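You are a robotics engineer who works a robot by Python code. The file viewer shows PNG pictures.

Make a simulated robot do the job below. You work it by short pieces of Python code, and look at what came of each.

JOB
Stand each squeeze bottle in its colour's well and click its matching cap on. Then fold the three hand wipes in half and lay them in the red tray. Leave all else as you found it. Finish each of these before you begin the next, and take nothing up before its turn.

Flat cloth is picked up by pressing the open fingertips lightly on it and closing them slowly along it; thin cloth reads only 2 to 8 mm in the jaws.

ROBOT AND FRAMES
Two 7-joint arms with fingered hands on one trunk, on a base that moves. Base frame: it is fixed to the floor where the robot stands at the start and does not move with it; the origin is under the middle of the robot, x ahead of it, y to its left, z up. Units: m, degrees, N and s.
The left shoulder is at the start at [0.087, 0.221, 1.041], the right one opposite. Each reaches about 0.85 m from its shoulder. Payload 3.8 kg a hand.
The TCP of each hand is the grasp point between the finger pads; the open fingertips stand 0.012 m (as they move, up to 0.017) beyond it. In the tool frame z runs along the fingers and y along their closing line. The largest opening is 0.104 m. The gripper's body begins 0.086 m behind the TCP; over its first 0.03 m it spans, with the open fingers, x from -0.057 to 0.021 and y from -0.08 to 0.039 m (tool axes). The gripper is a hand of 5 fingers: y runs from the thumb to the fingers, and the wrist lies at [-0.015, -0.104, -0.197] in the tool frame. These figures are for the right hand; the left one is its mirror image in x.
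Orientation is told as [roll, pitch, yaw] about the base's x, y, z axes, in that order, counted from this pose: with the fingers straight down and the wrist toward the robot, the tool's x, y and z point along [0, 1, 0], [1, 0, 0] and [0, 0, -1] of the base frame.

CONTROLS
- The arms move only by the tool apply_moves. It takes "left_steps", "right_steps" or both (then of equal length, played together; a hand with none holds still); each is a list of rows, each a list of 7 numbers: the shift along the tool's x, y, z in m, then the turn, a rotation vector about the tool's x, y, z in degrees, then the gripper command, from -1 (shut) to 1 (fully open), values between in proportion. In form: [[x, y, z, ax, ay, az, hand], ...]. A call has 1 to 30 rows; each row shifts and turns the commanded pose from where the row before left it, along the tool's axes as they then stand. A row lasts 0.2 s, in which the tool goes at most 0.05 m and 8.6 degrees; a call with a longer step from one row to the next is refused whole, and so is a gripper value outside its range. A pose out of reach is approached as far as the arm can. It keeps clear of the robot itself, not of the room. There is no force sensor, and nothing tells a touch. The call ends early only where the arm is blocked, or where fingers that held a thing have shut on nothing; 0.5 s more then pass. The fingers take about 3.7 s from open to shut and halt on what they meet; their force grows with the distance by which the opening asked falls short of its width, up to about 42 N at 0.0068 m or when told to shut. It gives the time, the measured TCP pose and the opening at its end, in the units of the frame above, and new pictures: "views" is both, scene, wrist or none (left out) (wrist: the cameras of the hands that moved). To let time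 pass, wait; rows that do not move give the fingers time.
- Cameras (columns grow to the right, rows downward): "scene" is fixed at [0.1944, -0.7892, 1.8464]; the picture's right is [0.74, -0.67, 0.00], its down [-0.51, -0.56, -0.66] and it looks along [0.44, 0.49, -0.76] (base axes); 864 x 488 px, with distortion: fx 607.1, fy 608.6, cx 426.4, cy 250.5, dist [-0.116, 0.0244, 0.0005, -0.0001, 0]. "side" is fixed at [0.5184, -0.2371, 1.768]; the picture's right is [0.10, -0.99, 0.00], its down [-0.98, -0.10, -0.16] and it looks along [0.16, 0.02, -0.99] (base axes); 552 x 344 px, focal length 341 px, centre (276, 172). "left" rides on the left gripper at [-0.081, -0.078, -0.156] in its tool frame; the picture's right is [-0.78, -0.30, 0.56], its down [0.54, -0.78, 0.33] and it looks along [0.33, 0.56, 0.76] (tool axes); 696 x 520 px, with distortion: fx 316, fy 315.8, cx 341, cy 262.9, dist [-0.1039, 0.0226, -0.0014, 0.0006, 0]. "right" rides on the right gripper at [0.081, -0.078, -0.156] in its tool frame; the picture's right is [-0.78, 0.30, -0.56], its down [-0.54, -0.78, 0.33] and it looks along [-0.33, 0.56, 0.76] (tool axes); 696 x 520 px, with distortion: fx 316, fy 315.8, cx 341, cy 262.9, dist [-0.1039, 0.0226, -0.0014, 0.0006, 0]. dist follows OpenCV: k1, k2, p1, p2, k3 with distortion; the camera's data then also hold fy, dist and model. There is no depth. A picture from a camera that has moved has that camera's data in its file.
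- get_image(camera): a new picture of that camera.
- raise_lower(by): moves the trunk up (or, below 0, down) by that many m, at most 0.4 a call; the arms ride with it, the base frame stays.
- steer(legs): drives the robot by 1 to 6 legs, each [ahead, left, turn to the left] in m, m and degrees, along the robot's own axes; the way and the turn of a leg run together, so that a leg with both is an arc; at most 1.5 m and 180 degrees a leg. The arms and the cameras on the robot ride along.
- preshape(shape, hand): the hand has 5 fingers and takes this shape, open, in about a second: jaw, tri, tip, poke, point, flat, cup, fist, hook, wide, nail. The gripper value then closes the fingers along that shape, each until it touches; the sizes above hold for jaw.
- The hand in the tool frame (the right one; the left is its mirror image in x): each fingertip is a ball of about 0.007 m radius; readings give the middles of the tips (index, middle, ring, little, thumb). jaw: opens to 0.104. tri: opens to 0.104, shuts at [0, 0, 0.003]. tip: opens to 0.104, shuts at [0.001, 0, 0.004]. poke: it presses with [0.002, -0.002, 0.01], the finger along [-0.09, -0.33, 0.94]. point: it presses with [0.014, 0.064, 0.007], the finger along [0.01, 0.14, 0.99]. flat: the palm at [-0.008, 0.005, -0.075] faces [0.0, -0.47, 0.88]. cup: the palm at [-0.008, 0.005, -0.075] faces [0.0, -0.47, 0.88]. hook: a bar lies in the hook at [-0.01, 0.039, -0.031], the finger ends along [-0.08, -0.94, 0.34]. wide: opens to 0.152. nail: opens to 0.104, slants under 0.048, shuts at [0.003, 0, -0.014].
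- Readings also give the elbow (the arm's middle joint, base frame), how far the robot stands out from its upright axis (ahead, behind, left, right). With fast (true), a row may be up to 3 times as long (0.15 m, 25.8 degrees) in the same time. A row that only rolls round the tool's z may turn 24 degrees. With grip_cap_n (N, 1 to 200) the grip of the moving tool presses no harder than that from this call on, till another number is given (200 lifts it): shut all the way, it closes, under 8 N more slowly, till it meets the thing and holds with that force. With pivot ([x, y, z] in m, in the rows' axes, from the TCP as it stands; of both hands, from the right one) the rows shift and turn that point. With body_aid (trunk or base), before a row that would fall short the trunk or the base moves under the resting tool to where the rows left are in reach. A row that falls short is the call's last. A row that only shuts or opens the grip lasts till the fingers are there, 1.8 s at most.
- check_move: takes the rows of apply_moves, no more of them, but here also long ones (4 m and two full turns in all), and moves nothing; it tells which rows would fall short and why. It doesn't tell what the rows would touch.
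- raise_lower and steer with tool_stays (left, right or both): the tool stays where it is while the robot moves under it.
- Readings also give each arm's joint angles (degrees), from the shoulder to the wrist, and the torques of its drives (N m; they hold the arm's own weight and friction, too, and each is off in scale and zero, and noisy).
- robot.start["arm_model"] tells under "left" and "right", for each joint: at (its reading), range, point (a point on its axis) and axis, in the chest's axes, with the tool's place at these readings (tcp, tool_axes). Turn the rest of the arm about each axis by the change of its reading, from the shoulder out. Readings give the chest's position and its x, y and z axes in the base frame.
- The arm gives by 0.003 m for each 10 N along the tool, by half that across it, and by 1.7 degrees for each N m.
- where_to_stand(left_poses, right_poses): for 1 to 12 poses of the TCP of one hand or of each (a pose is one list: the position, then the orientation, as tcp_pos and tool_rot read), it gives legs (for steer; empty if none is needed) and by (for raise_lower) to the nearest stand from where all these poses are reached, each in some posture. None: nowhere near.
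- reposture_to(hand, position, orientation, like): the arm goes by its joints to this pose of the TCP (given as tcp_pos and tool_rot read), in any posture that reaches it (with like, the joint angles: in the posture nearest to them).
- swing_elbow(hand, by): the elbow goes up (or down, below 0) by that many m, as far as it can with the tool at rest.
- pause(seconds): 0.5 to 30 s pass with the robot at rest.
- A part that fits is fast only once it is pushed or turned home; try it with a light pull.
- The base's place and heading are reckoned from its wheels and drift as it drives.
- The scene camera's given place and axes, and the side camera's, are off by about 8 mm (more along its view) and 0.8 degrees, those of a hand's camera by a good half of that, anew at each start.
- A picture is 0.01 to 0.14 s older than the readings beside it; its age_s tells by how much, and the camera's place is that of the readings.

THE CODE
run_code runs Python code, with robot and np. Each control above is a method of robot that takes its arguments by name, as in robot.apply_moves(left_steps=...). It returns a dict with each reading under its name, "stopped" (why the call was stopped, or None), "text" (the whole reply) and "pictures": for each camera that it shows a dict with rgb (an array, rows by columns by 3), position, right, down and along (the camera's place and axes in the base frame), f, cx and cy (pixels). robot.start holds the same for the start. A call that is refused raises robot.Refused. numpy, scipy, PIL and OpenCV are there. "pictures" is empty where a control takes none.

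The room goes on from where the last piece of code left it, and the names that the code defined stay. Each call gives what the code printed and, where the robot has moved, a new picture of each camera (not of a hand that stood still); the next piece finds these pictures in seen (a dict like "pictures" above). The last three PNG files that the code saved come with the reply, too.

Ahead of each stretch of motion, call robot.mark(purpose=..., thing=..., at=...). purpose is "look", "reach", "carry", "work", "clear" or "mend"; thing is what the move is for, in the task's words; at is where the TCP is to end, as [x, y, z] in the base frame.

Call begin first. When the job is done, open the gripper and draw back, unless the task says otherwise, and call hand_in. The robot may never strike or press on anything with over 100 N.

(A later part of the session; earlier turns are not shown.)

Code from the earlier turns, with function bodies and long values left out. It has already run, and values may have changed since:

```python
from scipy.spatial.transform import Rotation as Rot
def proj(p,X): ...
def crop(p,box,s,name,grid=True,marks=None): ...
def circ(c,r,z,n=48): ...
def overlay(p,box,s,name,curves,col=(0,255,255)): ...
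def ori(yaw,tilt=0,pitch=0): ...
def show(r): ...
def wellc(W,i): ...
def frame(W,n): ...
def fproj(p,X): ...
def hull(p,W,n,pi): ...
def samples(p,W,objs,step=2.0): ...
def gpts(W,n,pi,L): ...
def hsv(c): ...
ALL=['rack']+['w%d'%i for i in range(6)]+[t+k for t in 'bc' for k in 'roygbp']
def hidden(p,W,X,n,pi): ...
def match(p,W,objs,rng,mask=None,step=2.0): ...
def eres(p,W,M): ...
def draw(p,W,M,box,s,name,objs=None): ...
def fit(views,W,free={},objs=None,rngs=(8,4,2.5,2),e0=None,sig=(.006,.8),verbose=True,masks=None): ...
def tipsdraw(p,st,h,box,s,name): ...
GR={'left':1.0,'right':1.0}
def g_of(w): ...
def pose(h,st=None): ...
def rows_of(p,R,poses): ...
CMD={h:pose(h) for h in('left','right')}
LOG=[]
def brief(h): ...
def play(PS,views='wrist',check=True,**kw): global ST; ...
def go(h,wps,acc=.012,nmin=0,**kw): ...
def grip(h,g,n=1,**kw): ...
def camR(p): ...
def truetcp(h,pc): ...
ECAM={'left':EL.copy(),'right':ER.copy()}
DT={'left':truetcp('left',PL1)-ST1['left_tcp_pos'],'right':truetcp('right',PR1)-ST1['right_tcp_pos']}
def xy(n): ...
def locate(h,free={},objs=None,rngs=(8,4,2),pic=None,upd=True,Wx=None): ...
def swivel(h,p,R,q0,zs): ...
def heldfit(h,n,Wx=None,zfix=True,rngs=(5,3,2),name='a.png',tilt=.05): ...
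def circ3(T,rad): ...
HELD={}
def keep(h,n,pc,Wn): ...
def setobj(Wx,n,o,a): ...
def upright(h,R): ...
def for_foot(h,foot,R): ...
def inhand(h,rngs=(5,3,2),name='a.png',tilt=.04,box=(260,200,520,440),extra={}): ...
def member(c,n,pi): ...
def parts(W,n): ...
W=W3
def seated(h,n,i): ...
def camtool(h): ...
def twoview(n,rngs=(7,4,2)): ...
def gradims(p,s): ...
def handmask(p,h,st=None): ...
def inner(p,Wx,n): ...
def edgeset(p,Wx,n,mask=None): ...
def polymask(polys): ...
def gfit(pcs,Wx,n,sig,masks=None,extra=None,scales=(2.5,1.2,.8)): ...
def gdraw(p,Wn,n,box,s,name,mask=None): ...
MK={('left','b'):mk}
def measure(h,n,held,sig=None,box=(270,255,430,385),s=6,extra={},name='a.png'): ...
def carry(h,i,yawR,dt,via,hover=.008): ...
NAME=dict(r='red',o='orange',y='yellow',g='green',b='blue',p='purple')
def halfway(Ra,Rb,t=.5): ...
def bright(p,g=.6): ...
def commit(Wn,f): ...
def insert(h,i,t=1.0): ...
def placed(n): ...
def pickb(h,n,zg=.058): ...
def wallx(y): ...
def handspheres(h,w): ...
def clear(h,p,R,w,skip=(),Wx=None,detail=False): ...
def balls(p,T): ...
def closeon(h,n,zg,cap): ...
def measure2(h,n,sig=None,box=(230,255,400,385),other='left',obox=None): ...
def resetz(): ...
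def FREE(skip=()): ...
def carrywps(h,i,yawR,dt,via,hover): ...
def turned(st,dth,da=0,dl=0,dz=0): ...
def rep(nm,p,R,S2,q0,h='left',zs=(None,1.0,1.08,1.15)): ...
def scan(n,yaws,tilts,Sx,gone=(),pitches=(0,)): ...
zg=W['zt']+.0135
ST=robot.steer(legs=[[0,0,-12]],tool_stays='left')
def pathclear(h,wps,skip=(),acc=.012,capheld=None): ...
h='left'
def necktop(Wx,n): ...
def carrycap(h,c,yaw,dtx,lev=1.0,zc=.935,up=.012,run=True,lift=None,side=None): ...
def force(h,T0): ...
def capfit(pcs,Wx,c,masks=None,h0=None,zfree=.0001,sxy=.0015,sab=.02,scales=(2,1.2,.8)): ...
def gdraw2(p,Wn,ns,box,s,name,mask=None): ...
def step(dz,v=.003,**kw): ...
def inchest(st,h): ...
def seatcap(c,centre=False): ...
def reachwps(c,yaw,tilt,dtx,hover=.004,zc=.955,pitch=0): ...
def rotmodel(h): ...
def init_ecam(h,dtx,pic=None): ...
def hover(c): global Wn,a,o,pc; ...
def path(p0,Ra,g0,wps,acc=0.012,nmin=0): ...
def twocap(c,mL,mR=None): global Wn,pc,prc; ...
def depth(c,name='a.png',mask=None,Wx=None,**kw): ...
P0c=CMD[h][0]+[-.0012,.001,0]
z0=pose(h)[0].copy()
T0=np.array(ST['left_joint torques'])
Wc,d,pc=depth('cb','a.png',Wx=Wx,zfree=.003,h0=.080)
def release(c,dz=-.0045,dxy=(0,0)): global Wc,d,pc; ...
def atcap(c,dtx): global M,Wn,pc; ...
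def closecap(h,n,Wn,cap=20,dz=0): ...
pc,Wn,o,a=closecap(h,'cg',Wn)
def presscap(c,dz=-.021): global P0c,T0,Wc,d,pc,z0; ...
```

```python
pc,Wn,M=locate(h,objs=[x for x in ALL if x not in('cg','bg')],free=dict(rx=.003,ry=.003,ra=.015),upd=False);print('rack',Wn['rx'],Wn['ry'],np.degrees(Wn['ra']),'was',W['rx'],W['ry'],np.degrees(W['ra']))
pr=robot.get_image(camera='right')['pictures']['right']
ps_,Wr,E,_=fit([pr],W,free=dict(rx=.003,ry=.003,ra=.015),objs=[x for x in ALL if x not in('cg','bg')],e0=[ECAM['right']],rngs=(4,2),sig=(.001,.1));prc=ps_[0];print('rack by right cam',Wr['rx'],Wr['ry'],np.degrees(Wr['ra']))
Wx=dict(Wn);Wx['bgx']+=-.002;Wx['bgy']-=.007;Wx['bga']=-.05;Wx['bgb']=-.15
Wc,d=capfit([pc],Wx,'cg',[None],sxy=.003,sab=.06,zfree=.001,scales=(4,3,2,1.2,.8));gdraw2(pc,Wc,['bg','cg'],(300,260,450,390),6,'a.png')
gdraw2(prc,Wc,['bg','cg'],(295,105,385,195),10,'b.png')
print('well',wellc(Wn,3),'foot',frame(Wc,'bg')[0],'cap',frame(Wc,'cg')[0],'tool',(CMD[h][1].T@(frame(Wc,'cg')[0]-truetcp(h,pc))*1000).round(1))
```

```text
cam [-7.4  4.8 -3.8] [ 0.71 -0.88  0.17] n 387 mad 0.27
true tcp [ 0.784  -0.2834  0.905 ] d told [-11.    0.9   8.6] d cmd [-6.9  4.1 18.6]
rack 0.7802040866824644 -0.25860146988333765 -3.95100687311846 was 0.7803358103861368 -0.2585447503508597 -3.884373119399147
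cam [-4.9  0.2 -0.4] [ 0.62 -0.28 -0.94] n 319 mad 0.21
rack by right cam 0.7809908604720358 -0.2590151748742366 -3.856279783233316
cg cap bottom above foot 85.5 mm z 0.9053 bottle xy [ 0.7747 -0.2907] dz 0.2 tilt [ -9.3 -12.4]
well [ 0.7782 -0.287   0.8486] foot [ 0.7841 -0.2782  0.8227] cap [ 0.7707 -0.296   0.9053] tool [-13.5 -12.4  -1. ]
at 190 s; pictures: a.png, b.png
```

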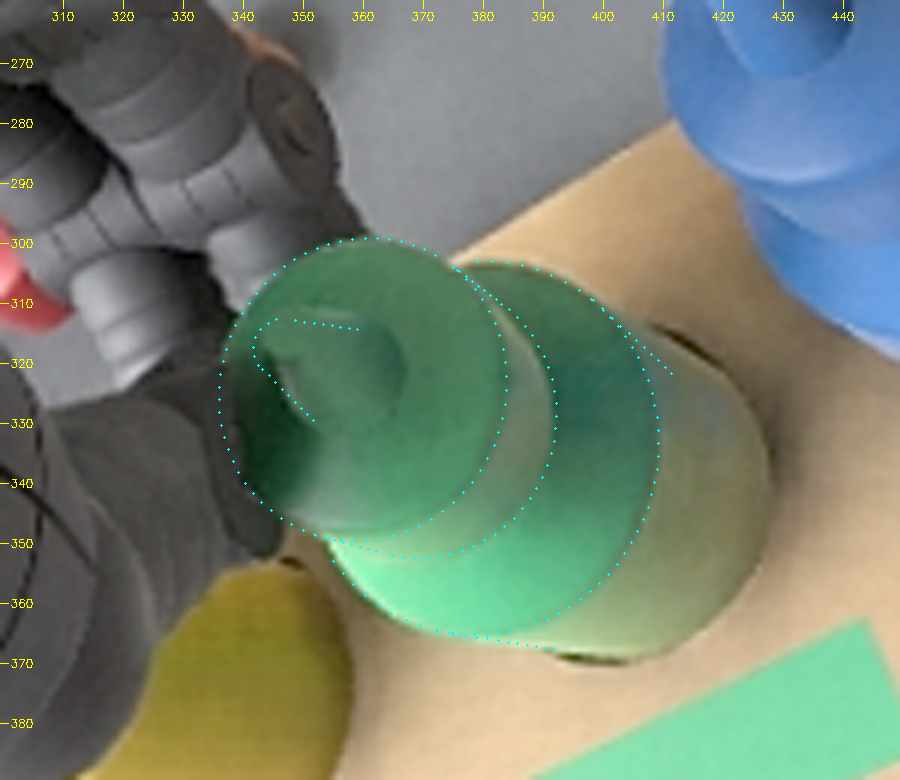

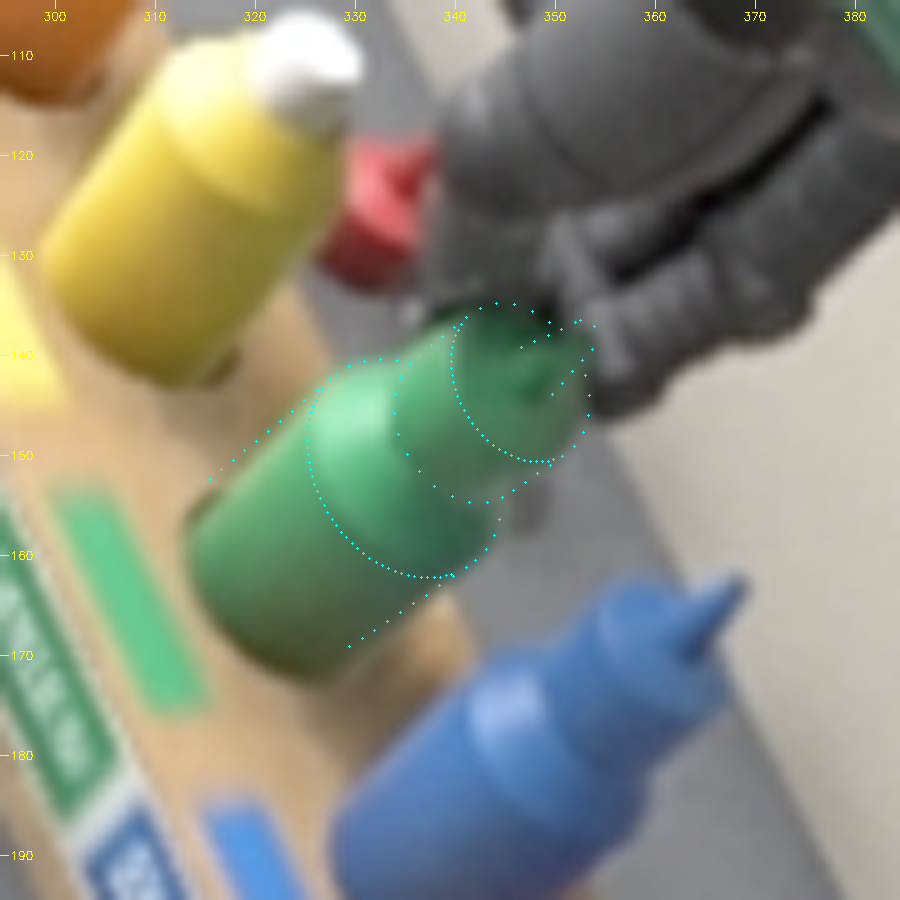

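```python
Wx=dict(Wc);Wx['bga']=-.08;Wx['bgb']=-.11
W2_=gfit([pc,prc],Wx,'cg',dict(x=.003,y=.003,z=.003,a=.1,b=.1),scales=(2,1.2,.8))
W2_=gfit([pc,prc],W2_,'bg',dict(x=.003,y=.003,z=.001,a=.06,b=.06),scales=(2,1.2,.8))
for n in('bg','cg'):
    o,_,_,a=frame(W2_,n);print(n,o.round(4),np.degrees(a[:2]).round(1))
o,_,_,a=frame(W2_,'bg');oc=frame(W2_,'cg')[0];print('cap on axis',((oc-o)@a*1000).round(1),'off',((oc-o-a*((oc-o)@a))*1000).round(1),'bottle at rim',o+a*(W['zr']-o[2])/a[2],wellc(Wn,3))
gdraw2(pc,W2_,['bg','cg'],(300,260,450,390),6,'a.png');gdraw2(prc,W2_,['bg','cg'],(295,105,385,195),10,'b.png')
ps=robot.get_image(camera='scene')['pictures']['scene'];crop(bright(ps),(440,230,540,330),9,'c.png');
```

```text
bg [ 0.784  -0.2832  0.8236] [-9.5 -8.3]
cg [ 0.7708 -0.2953  0.9047] [ -8.2 -13.7]
cap on axis 83.1 off [ 0.6 -0.   0.1] bottle at rim [ 0.7797 -0.2869  0.8486] [ 0.7782 -0.287   0.8486]
at 190 s; pictures: a.png, b.png, c.png
```

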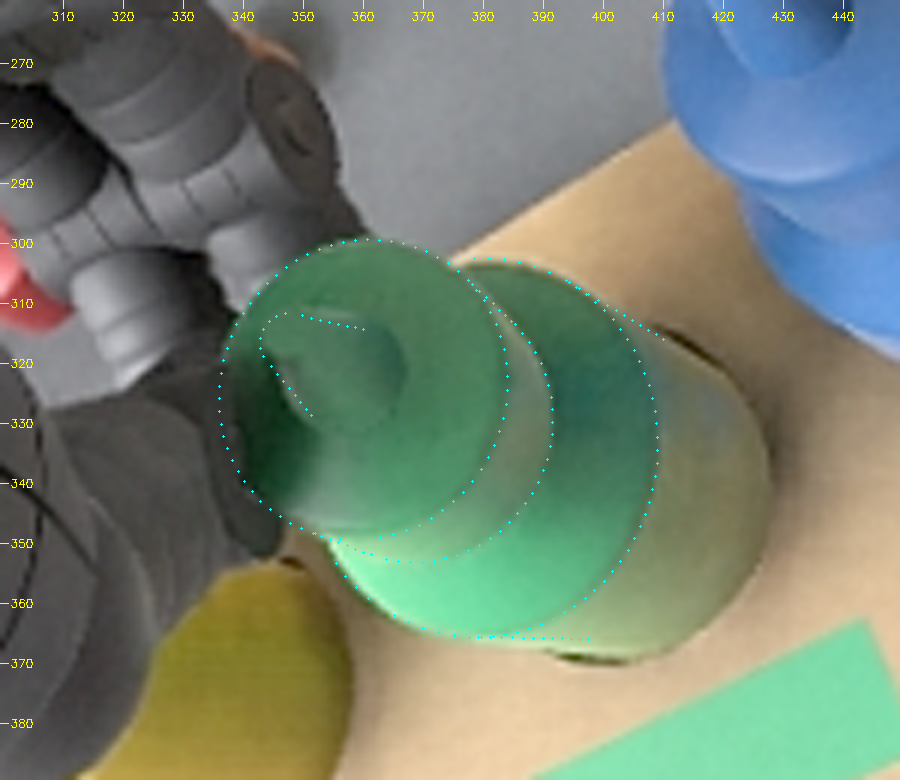

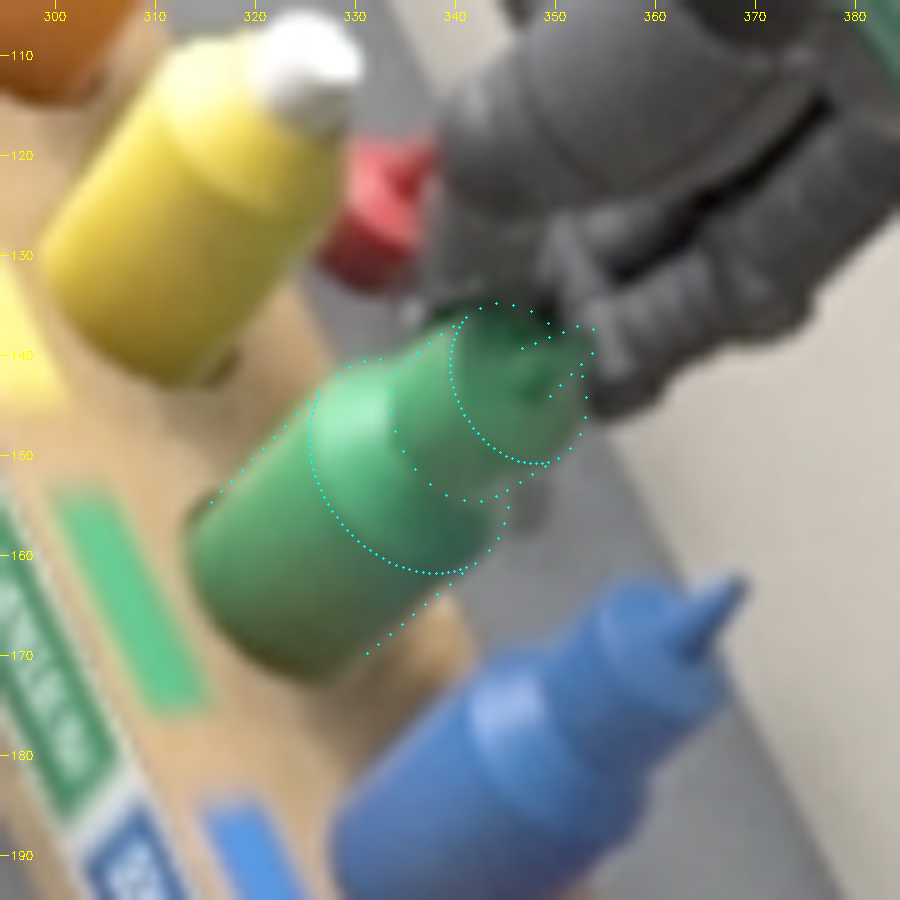

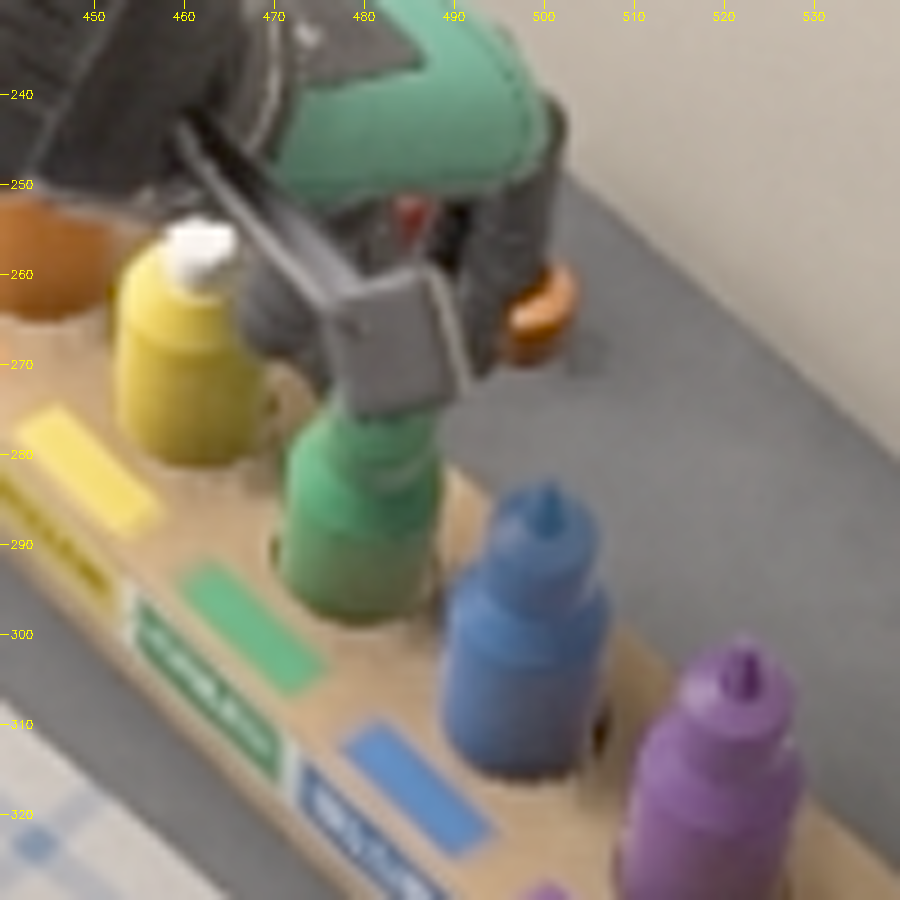

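```python
for k in ['bgx','bgy','bgz','bga','bgb','cgx','cgy','cgz','cga','cgb']: W[k]=W2_[k]
DT[h]=np.array([-.0118,.001,.008]);R=ori(-4)
p1=np.array([.792,-.276,.910])-DT[h];p2=np.array([.786,-.281,.953])-DT[h];p3=np.array([.770,-.297,.956])-DT[h]
robot.mark(purpose='mend',thing='green cap',at=[float(v) for v in p3])
wps=[(p1,None,None,.010,.006),(p2,R,None,.02,.008),(p3,R,g_of(.026),.012,0)]
P=path(*CMD[h],GR[h],wps);P.append(P[-1])
if not play({h:P},grip_cap_n=10) and 'left the tool' in ST['stopped']:
    GR[h]=-1.;P=path(*CMD[h],GR[h],wps);P.append(P[-1]);play({h:P})
def look2(c,name=('a.png','b.png')):
    global pc,prc,W2_
    b='b'+c[1];init_ecam(h,DT[h]);pc,Wn,M=locate(h,objs=[x for x in ALL if x not in(c,b)])
    pr=robot.get_image(camera='right')['pictures']['right'];prc=fit([pr],W,objs=[x for x in ALL if x not in(c,b)],e0=[ECAM['right']],rngs=(4,2),sig=(.003,.4))[0][0]
    W2_=gfit([pc,prc],W,c,dict(x=.003,y=.003,z=.002,a=.08,b=.08),scales=(3,2,1.2,.8))
    W2_=gfit([pc,prc],W2_,b,dict(x=.003,y=.003,z=.001,a=.06,b=.06),scales=(3,2,1.2,.8))
    for n in(b,c):
        o,_,_,a=frame(W2_,n);print(n,o.round(4),np.degrees(a[:2]).round(1))
    u=proj(pc,frame(W2_,c)[0]).astype(int);gdraw2(pc,W2_,[b,c],(u[0]-65,u[1]-60,u[0]+85,u[1]+70),6,name[0])
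    u=proj(prc,frame(W2_,c)[0]).astype(int);gdraw2(prc,W2_,[b,c],(u[0]-50,u[1]-45,u[0]+40,u[1]+45),10,name[1])
look2('cg')
```

```text
STOPPED stopped in row 5 (left hand): the held thing left the tool; the commanded pose is now the measured one
left tcp [0.7992, -0.2796, 0.9299] [0.9, -0.3, -4.1] w 0.0 elbow [0.614, 0.045, 1.0821] q [113.5, 13.6, -86.7, 76.9, 60.1, -88.2, 74.2] lag [0. 0. 0.] chest [0.2244, -0.1032, 1.0528] t 191.0
left tcp [0.7819, -0.2982, 0.9477] [-0.1, 0.1, -4.1] w 0.0274 elbow [0.6099, 0.031, 1.09] q [114.9, 10.8, -85.3, 75.9, 61.4, -90.2, 75.6] lag [ 0.1 -0.2 -0.3] chest [0.2251, -0.1029, 1.0527] t 193.3
cam [-7.5  4.4 -5.4] [ 0.75 -0.96  0.32] n 339 mad 0.22
true tcp [ 0.7712 -0.2971  0.9547] d told [-10.7   1.1   7. ] d cmd [-10.6   0.9   6.7]
cam [-5.3  0.5 -0.7] [ 0.63 -0.29 -0.98] n 334 mad 0.19
bg [ 0.7875 -0.2804  0.8258] [-12.3 -10.8]
cg [ 0.7722 -0.295   0.9018] [-5.4 -5.4]
at 193 s; pictures: scene, left, side, a.png, b.png
```

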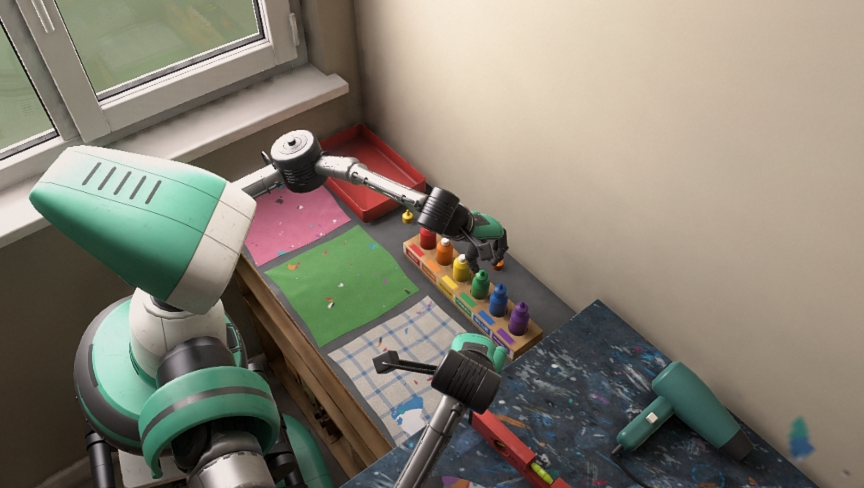

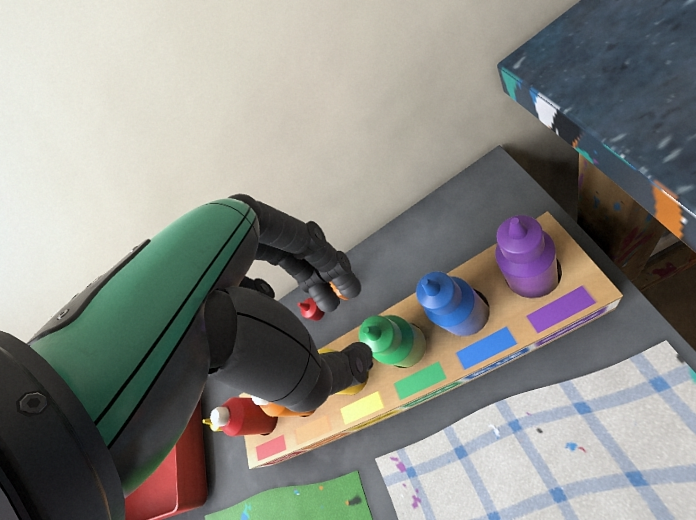

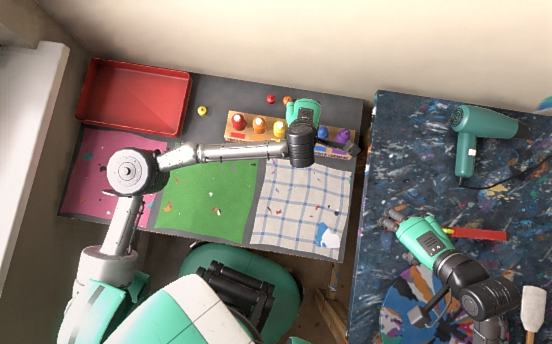

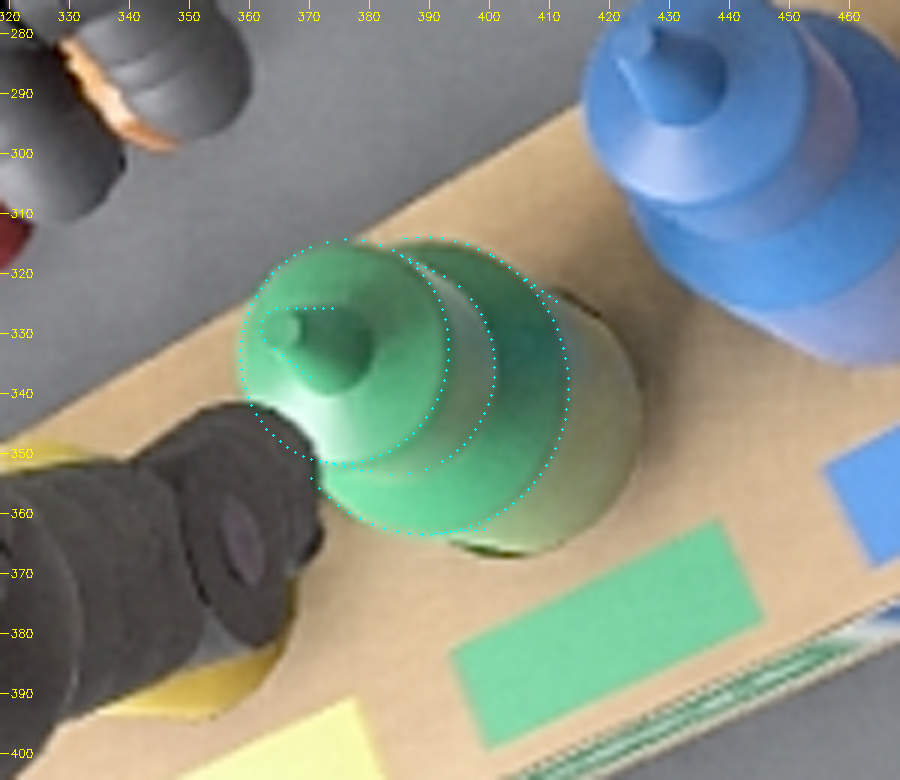

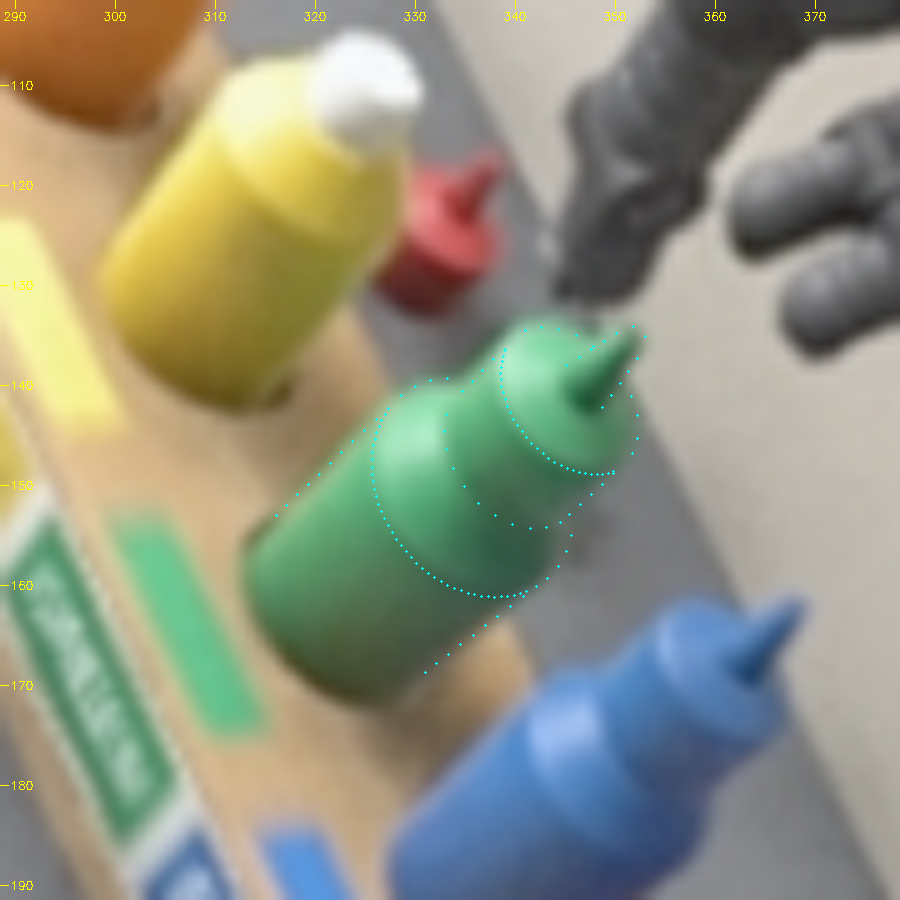

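```python
Wx=dict(W);a0=np.array([-.10,-.13,1]);a0/=np.linalg.norm(a0);setobj(Wx,'bg',np.array([.7722,-.295,.9018])-a0*.081,a0)
Wc,d=capfit([pc,prc],Wx,'cg',[None,None],sxy=.002,sab=.025,h0=.081,zfree=.0007,scales=(2,1.2,.8))
o,_,_,a=frame(Wc,'cg');fo=frame(Wc,'bg')[0];print('well',wellc(W,3),'foot',fo,'at rim',fo+a*(W['zr']-fo[2])/a[2],'cap',o,a)
gdraw2(pc,Wc,['bg','cg'],(320,280,470,400),6,'a.png')
# shape of the cap's top from a free cap
L=[L for L in LOG if L['h']=='left' and abs(L['st']['clock']-153.2)<.2][-1];p=L['pc'];cx=np.array([.8714,-.1513]);z=W['zt']
overlay(bright(p),(320,290,400,360),12,'b.png',[circ(cx,.012,z+.0161),circ(cx,.0048,z+.020),circ(cx,.002,z+.0332)])
```

```text
cg cap bottom above foot 80.5 mm z 0.9015 bottle xy [ 0.7738 -0.2923] dz 0.2 tilt [-4.8 -6.4]
well [ 0.7784 -0.287   0.8486] foot [ 0.7788 -0.2857  0.8218] at rim [ 0.7766 -0.2886  0.8486] cap [ 0.7721 -0.2946  0.9015] [-0.0831 -0.1106  0.9904]
at 193 s; pictures: a.png, b.png
```

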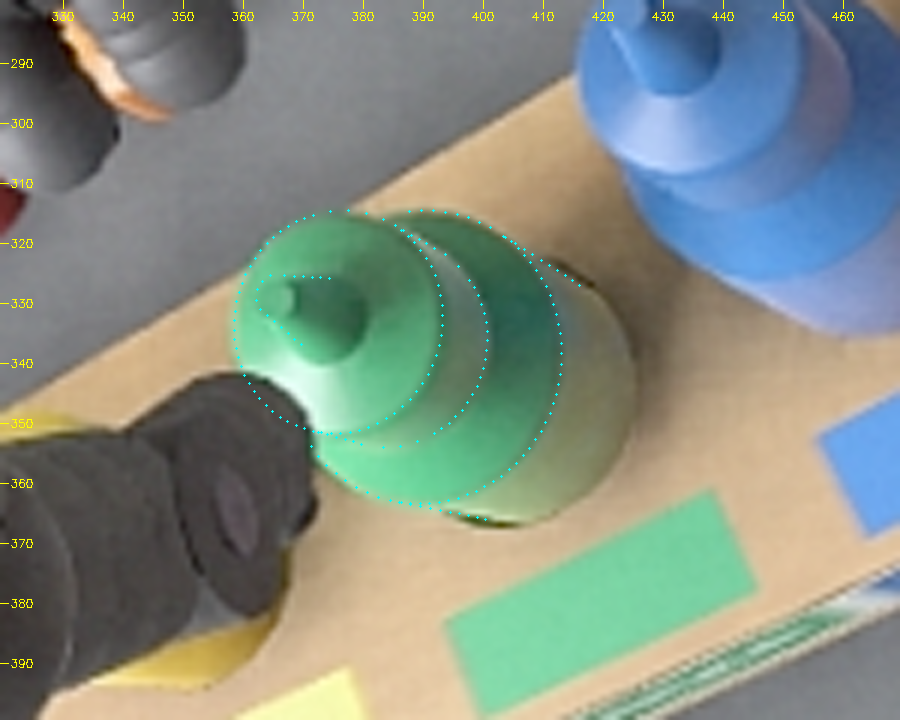

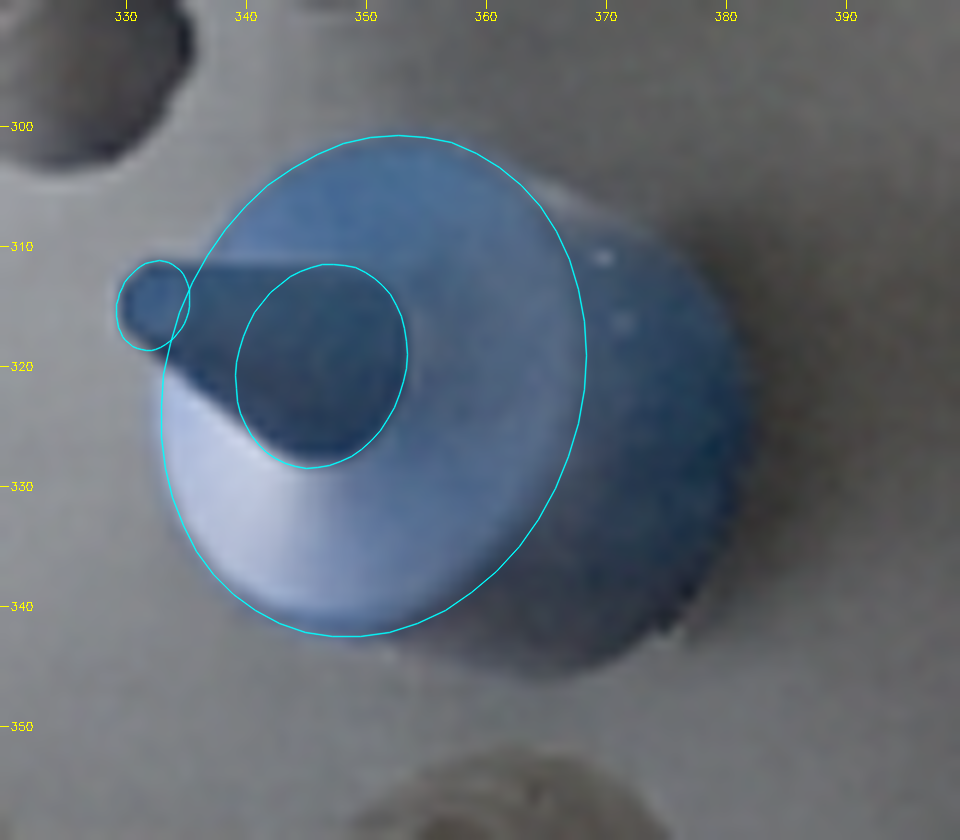

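```python
for k in ['bgx','bgy','bgz','bga','bgb','cgx','cgy','cgz','cga','cgb']: W[k]=Wc[k]
v=np.cross([0,0,1],a);Rt_=Rot.from_rotvec(v/np.linalg.norm(v)*np.arcsin(np.linalg.norm(v))*.85).as_matrix();R=Rt_@ori(-4)
DT[h]=np.array([-.0109,.001,.0078]);tg=o+a*.0272-DT[h]+.0008*R[:,1]
wps=[(tg+a*.010,R,g_of(.024),.012,.005),(tg,R,g_of(.020),.008,0)];P=pathclear(h,wps)
robot.mark(purpose='mend',thing='green cap',at=[float(v) for v in tg])
play({h:P+[(tg,R,-1)]},grip_cap_n=8);print([ST['left_fingertips'][i] for i in(0,1,4)])
MK[('left','n')]=polymask([[(280,250),(350,250),(364,296),(360,312),(350,316),(352,322),(366,330),(370,345),(360,365),(280,400)]])
Wc,d,pc=depth('cg',mask=MK[('left','n')],h0=.081)
```

```text
5 rows; clear [('cg', 1.5), ('bg', 10.9), ('cb', 21.1), ('bb', 28.3)]
left tcp [0.7813, -0.298, 0.9211] [5.8, -3.7, -4.3] w 0.0152 elbow [0.6079, 0.0189, 1.0841] q [114.0, 8.3, -89.5, 76.4, 56.6, -91.5, 76.7] lag [-0.3  0.6  0.4] chest [0.2244, -0.1028, 1.0527] t 195.4
[[-0.0084, 0.0129, 0.0031], [0.0093, 0.0158, 0.004], [-0.0009, -0.0089, 0.0017]]
cg cap bottom above foot 80.8 mm z 0.9019 bottle xy [ 0.7757 -0.2923] dz 0.0 tilt [-3.9 -7.1]
at 195 s; pictures: scene, left, side, a.png
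```

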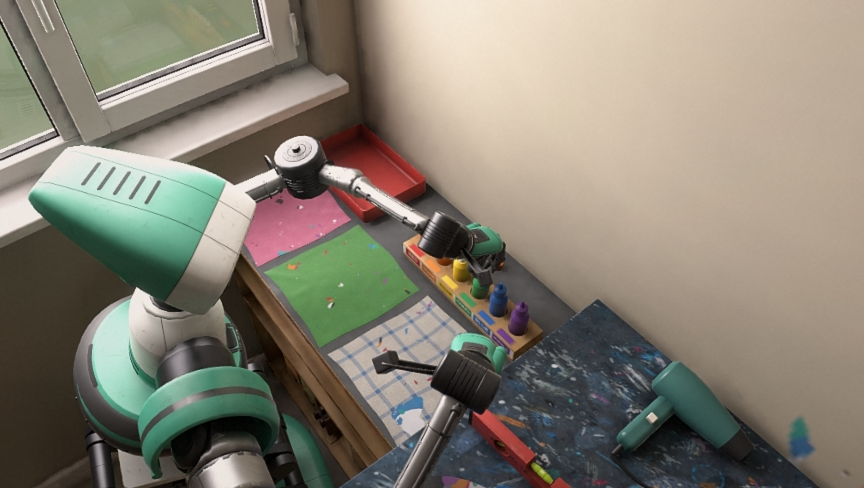

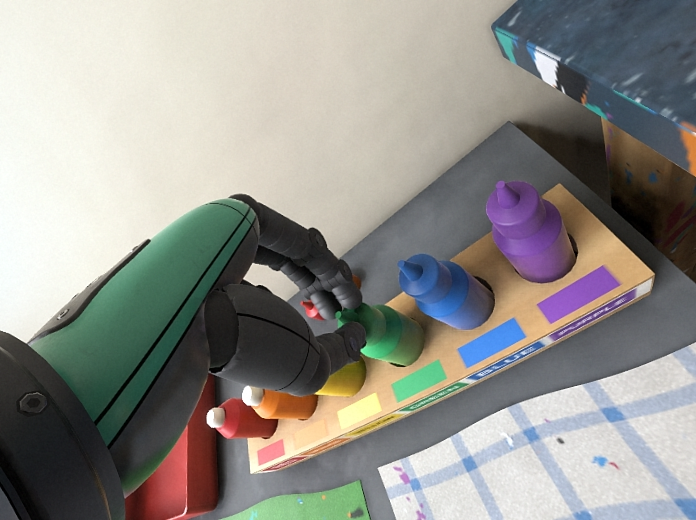

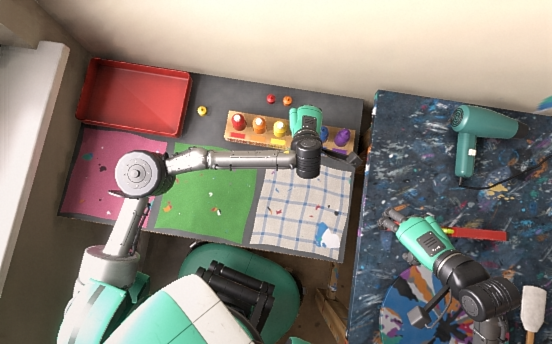

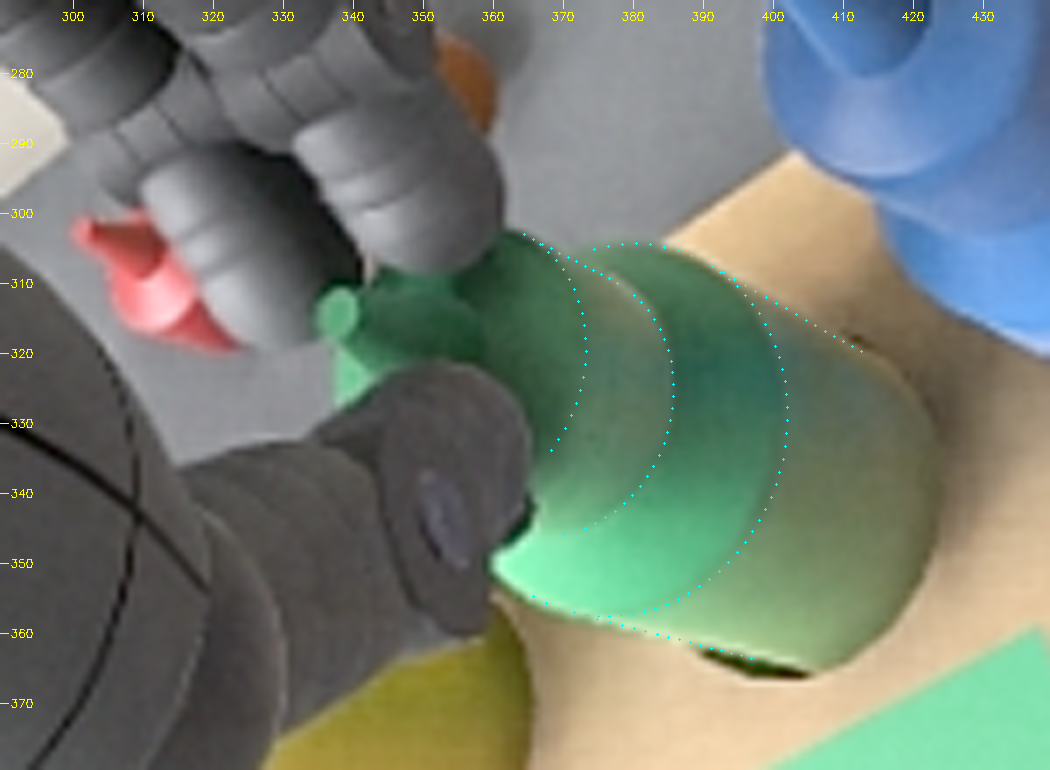

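```python
def tipsrel(c,Wx,pc):
    o,_,_,a=frame(Wx,c);tt=truetcp(h,pc);R=pose(h)[1];print('cap in tool',(R.T@(o-tt)*1000).round(1),(R.T@a).round(3))
    for i in(0,1,4):
        X=tt+R@np.array(ST[h+'_fingertips'][i])-o;hh=X@a;print('  tip',i,'h %.1f r %.1f'%(hh*1000,np.linalg.norm(X-a*hh)*1000))
tipsrel('cg',Wc,pc)
r=robot.get_image(camera='right')['pictures']['right'];crop(bright(r),(305,105,385,185),11,'a.png');
```

```text
cap in tool [-0.5  1.4 27.3] [-0.027  0.006 -1.   ]
  tip 0 h 24.4 r 13.4
  tip 1 h 23.1 r 17.6
  tip 4 h 25.5 r 10.5
at 195 s; pictures: a.png
```

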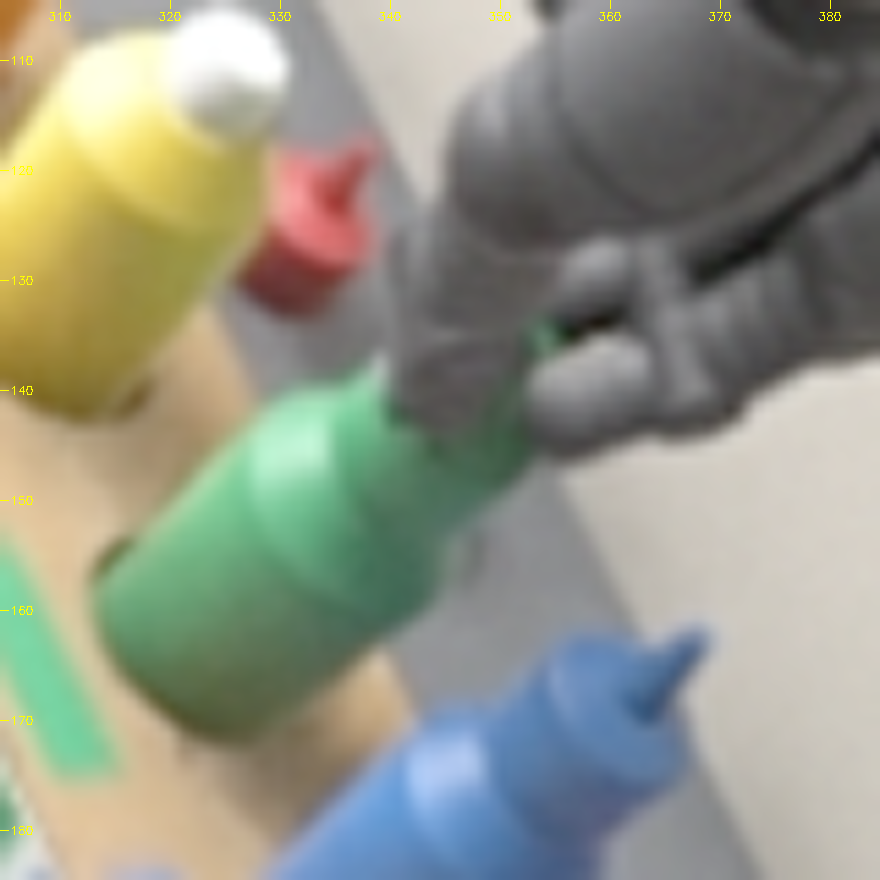

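```python
R=CMD[h][1];tg=CMD[h][0]-R[:,2]*.0027-.0008*R[:,1]
play({h:[(tg,R,-1)]*4},check=False,grip_cap_n=9);print([ST['left_fingertips'][i] for i in(0,1,4)])
Wc,d,pc=depth('cg',mask=MK[('left','n')],h0=.081);tipsrel('cg',Wc,pc)
```

```text
left tcp [0.7808, -0.2984, 0.9231] [5.8, -3.7, -4.3] w 0.0144 elbow [0.608, 0.0178, 1.085] q [114.2, 8.2, -89.3, 76.4, 56.7, -91.8, 76.7] lag [ 0.2  0.4 -0.2] chest [0.2248, -0.1029, 1.0527] t 196.3
[[-0.0084, 0.0129, 0.0031], [0.0093, 0.0158, 0.004], [-0.0009, -0.0089, 0.0017]]
cg cap bottom above foot 82.5 mm z 0.9034 bottle xy [ 0.7762 -0.2917] dz 0.0 tilt [-5.3 -8.8]
cap in tool [-0.3  1.9 27.8] [-0.057 -0.016 -0.998]
  tip 0 h 24.9 r 13.2
  tip 1 h 23.0 r 18.0
  tip 4 h 26.2 r 10.4
at 196 s; pictures: scene, side, a.png
```

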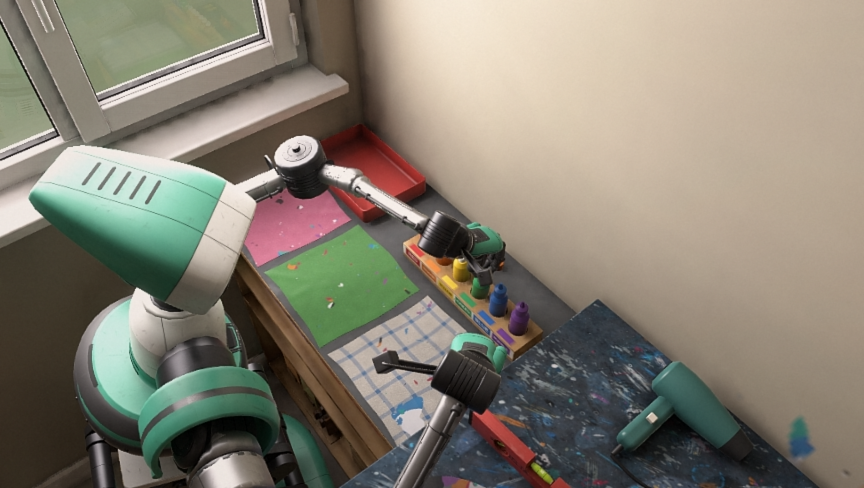

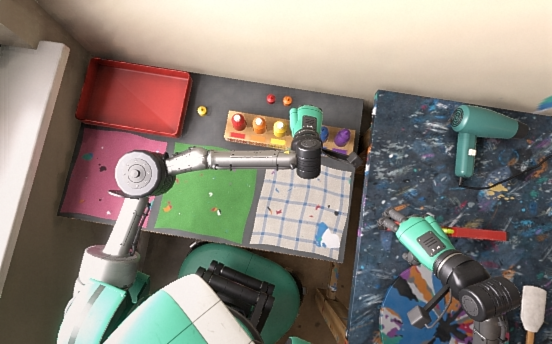

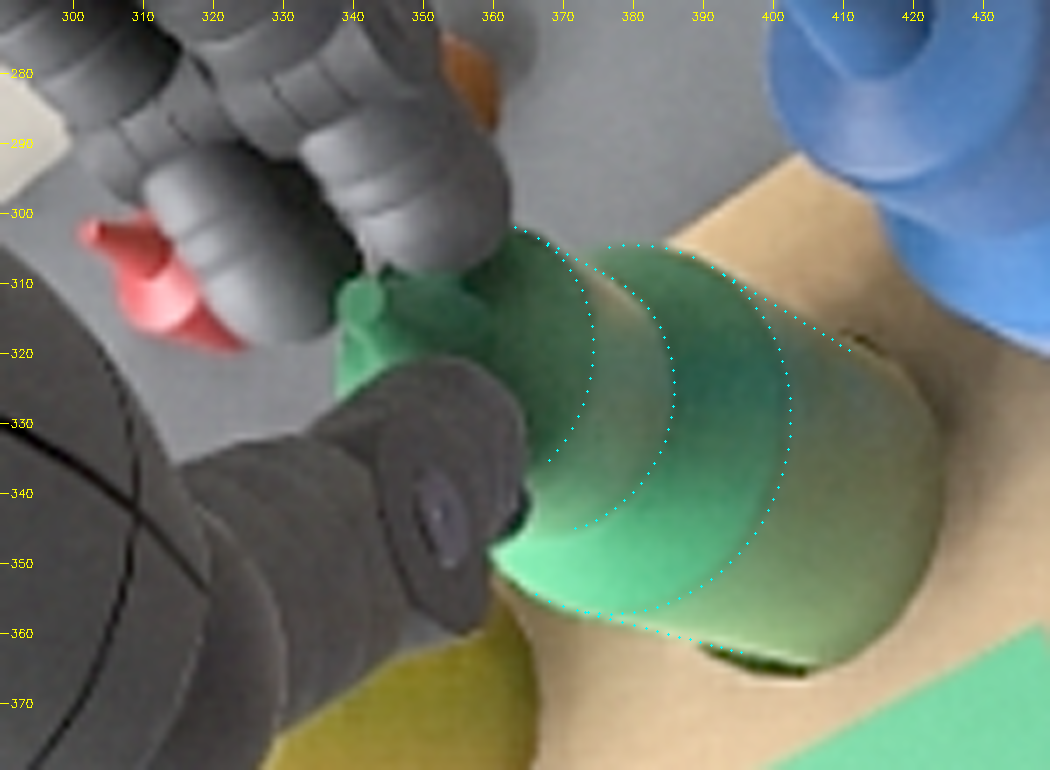

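```python
R=CMD[h][1];p=CMD[h][0];tg=p-R[:,2]*.003+.0003*R[:,1]
play({h:[(p,R,g_of(.021)),(tg,R,g_of(.021)),(tg,R,g_of(.021)),(tg,R,-1)]},check=False,grip_cap_n=9);print([ST['left_fingertips'][i] for i in(0,1,4)])
Wc,d,pc=depth('cg',mask=MK[('left','n')],h0=.081);tipsrel('cg',Wc,pc)
```

```text
left tcp [0.7808, -0.2985, 0.9266] [5.7, -3.7, -4.3] w 0.0 elbow [0.608, 0.018, 1.086] q [114.4, 8.2, -89.1, 76.3, 56.9, -92.0, 76.4] lag [0.1 0.6 0.3] chest [0.2246, -0.103, 1.0527] t 198.9
[[-0.0085, 0.005, 0.0047], [0.0089, 0.0021, 0.0044], [0.0002, -0.0081, 0.0029]]
cg cap bottom above foot 80.6 mm z 0.9017 bottle xy [ 0.7754 -0.2923] dz -0.0 tilt [-3.6 -6. ]
cap in tool [-0.1  1.6 32.8] [-0.01  0.01 -1.  ]
  tip 0 h 28.2 r 8.7
  tip 1 h 28.3 r 9.2
  tip 4 h 29.8 r 10.0
at 199 s; pictures: scene, left, side, a.png
```

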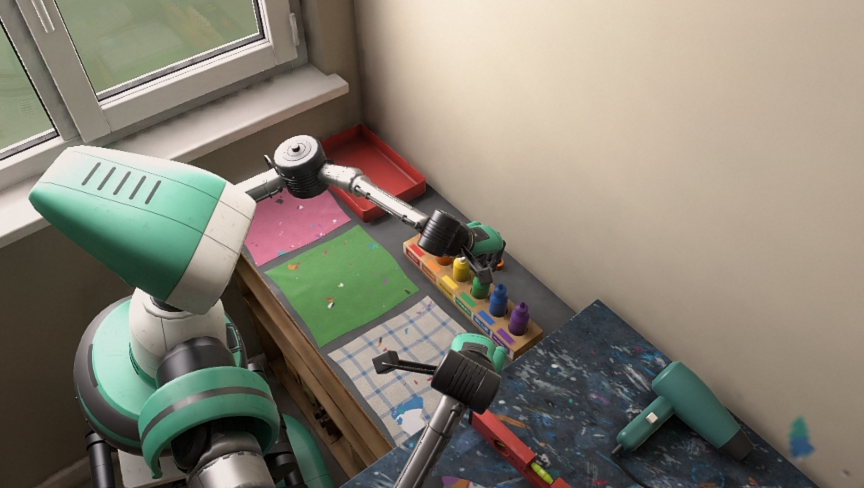

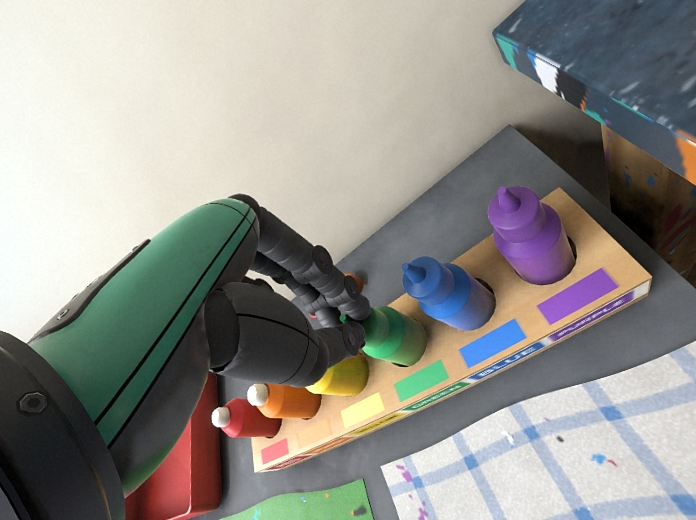

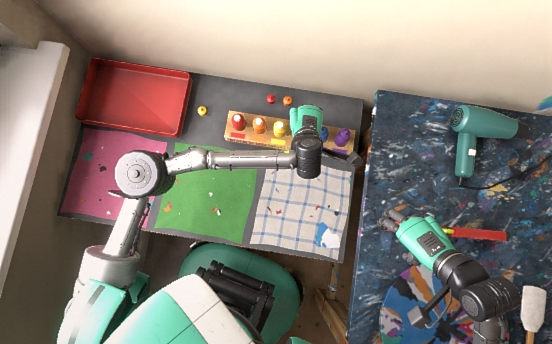

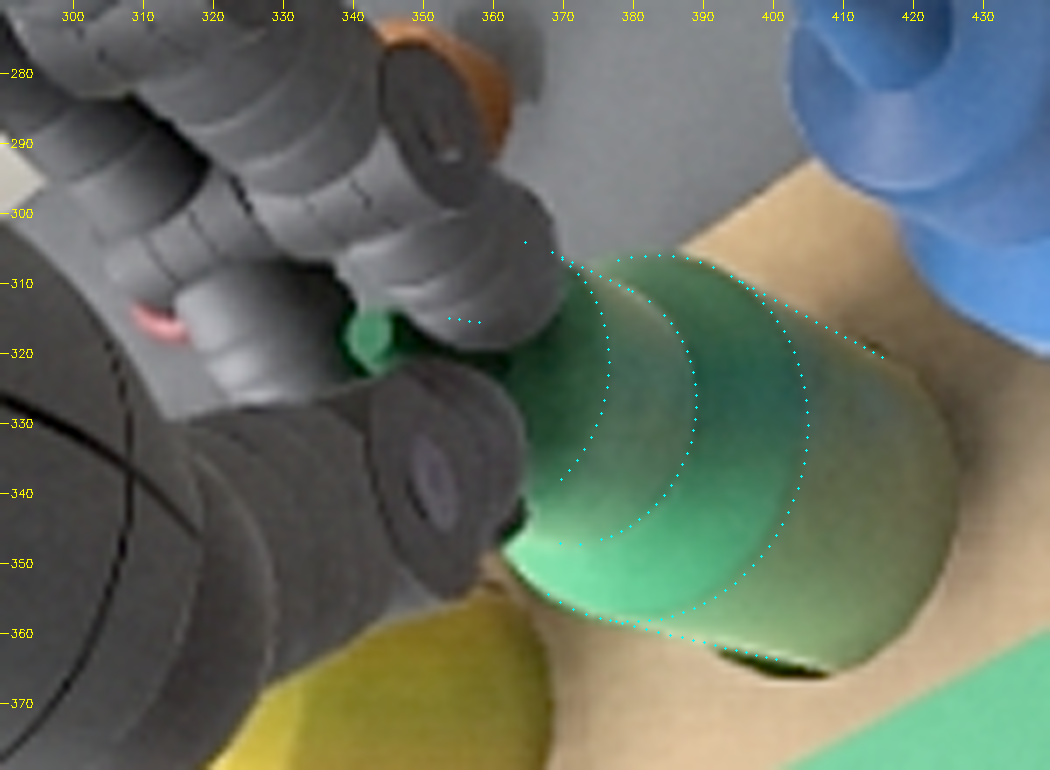

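```python
pc,Wn,M=locate(h,objs=[x for x in ALL if x not in('cg','bg')]);keep(h,'cg',pc,Wc)
R=ori(-4);tg=np.r_[wellc(W,3)[:2],.9013+.0300]-DT[h]-.001*R[:,1]
T0=np.array(ST['left_joint torques'])
go(h,[(tg,R,None,.009,0)]);print([ST['left_fingertips'][i] for i in(0,1,4)],'F',force(h,T0))
MK[('left','n')]=polymask([[(280,250),(350,250),(366,294),(372,308),(365,320),(368,335),(366,346),(358,365),(280,400)]])
seatcap('cg',True);init_ecam(h,DT[h]);Wc,d,pc=depth('cg',mask=MK[('left','n')],h0=.081,zfree=.0007);tipsrel('cg',Wc,pc)
```

```text
cam [-6.   5.6 -4.1] [ 0.71 -0.86  0.3 ] n 341 mad 0.24
true tcp [ 0.7702 -0.2974  0.9341] d told [-10.6   1.1   7.5] d cmd [-10.5   1.7   7.8]
left tcp [0.7872, -0.2893, 0.9255] [-0.2, -0.1, -4.2] w 0.0 elbow [0.614, 0.042, 1.0768] q [112.3, 13.0, -85.8, 78.3, 59.2, -88.7, 76.2] lag [-0.7 -0.7  2. ] chest [0.2241, -0.1031, 1.0527] t 200.2
[[-0.0086, -0.0007, 0.0027], [0.0091, -0.0001, 0.0025], [-0.0017, -0.0044, 0.0017]] F -1.0409759418336364
cg cap bottom above foot 81.7 mm z 0.9021 bottle xy [ 0.7787 -0.2884] dz -0.0 tilt [ 2.3 -0.1]
cap in tool [ 0.3  3.  31. ] [-0.003  0.041 -0.999]
  tip 0 h 28.2 r 10.1
  tip 1 h 28.3 r 9.9
  tip 4 h 29.0 r 8.9
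at 200 s; pictures: scene, left, side, a.png
```

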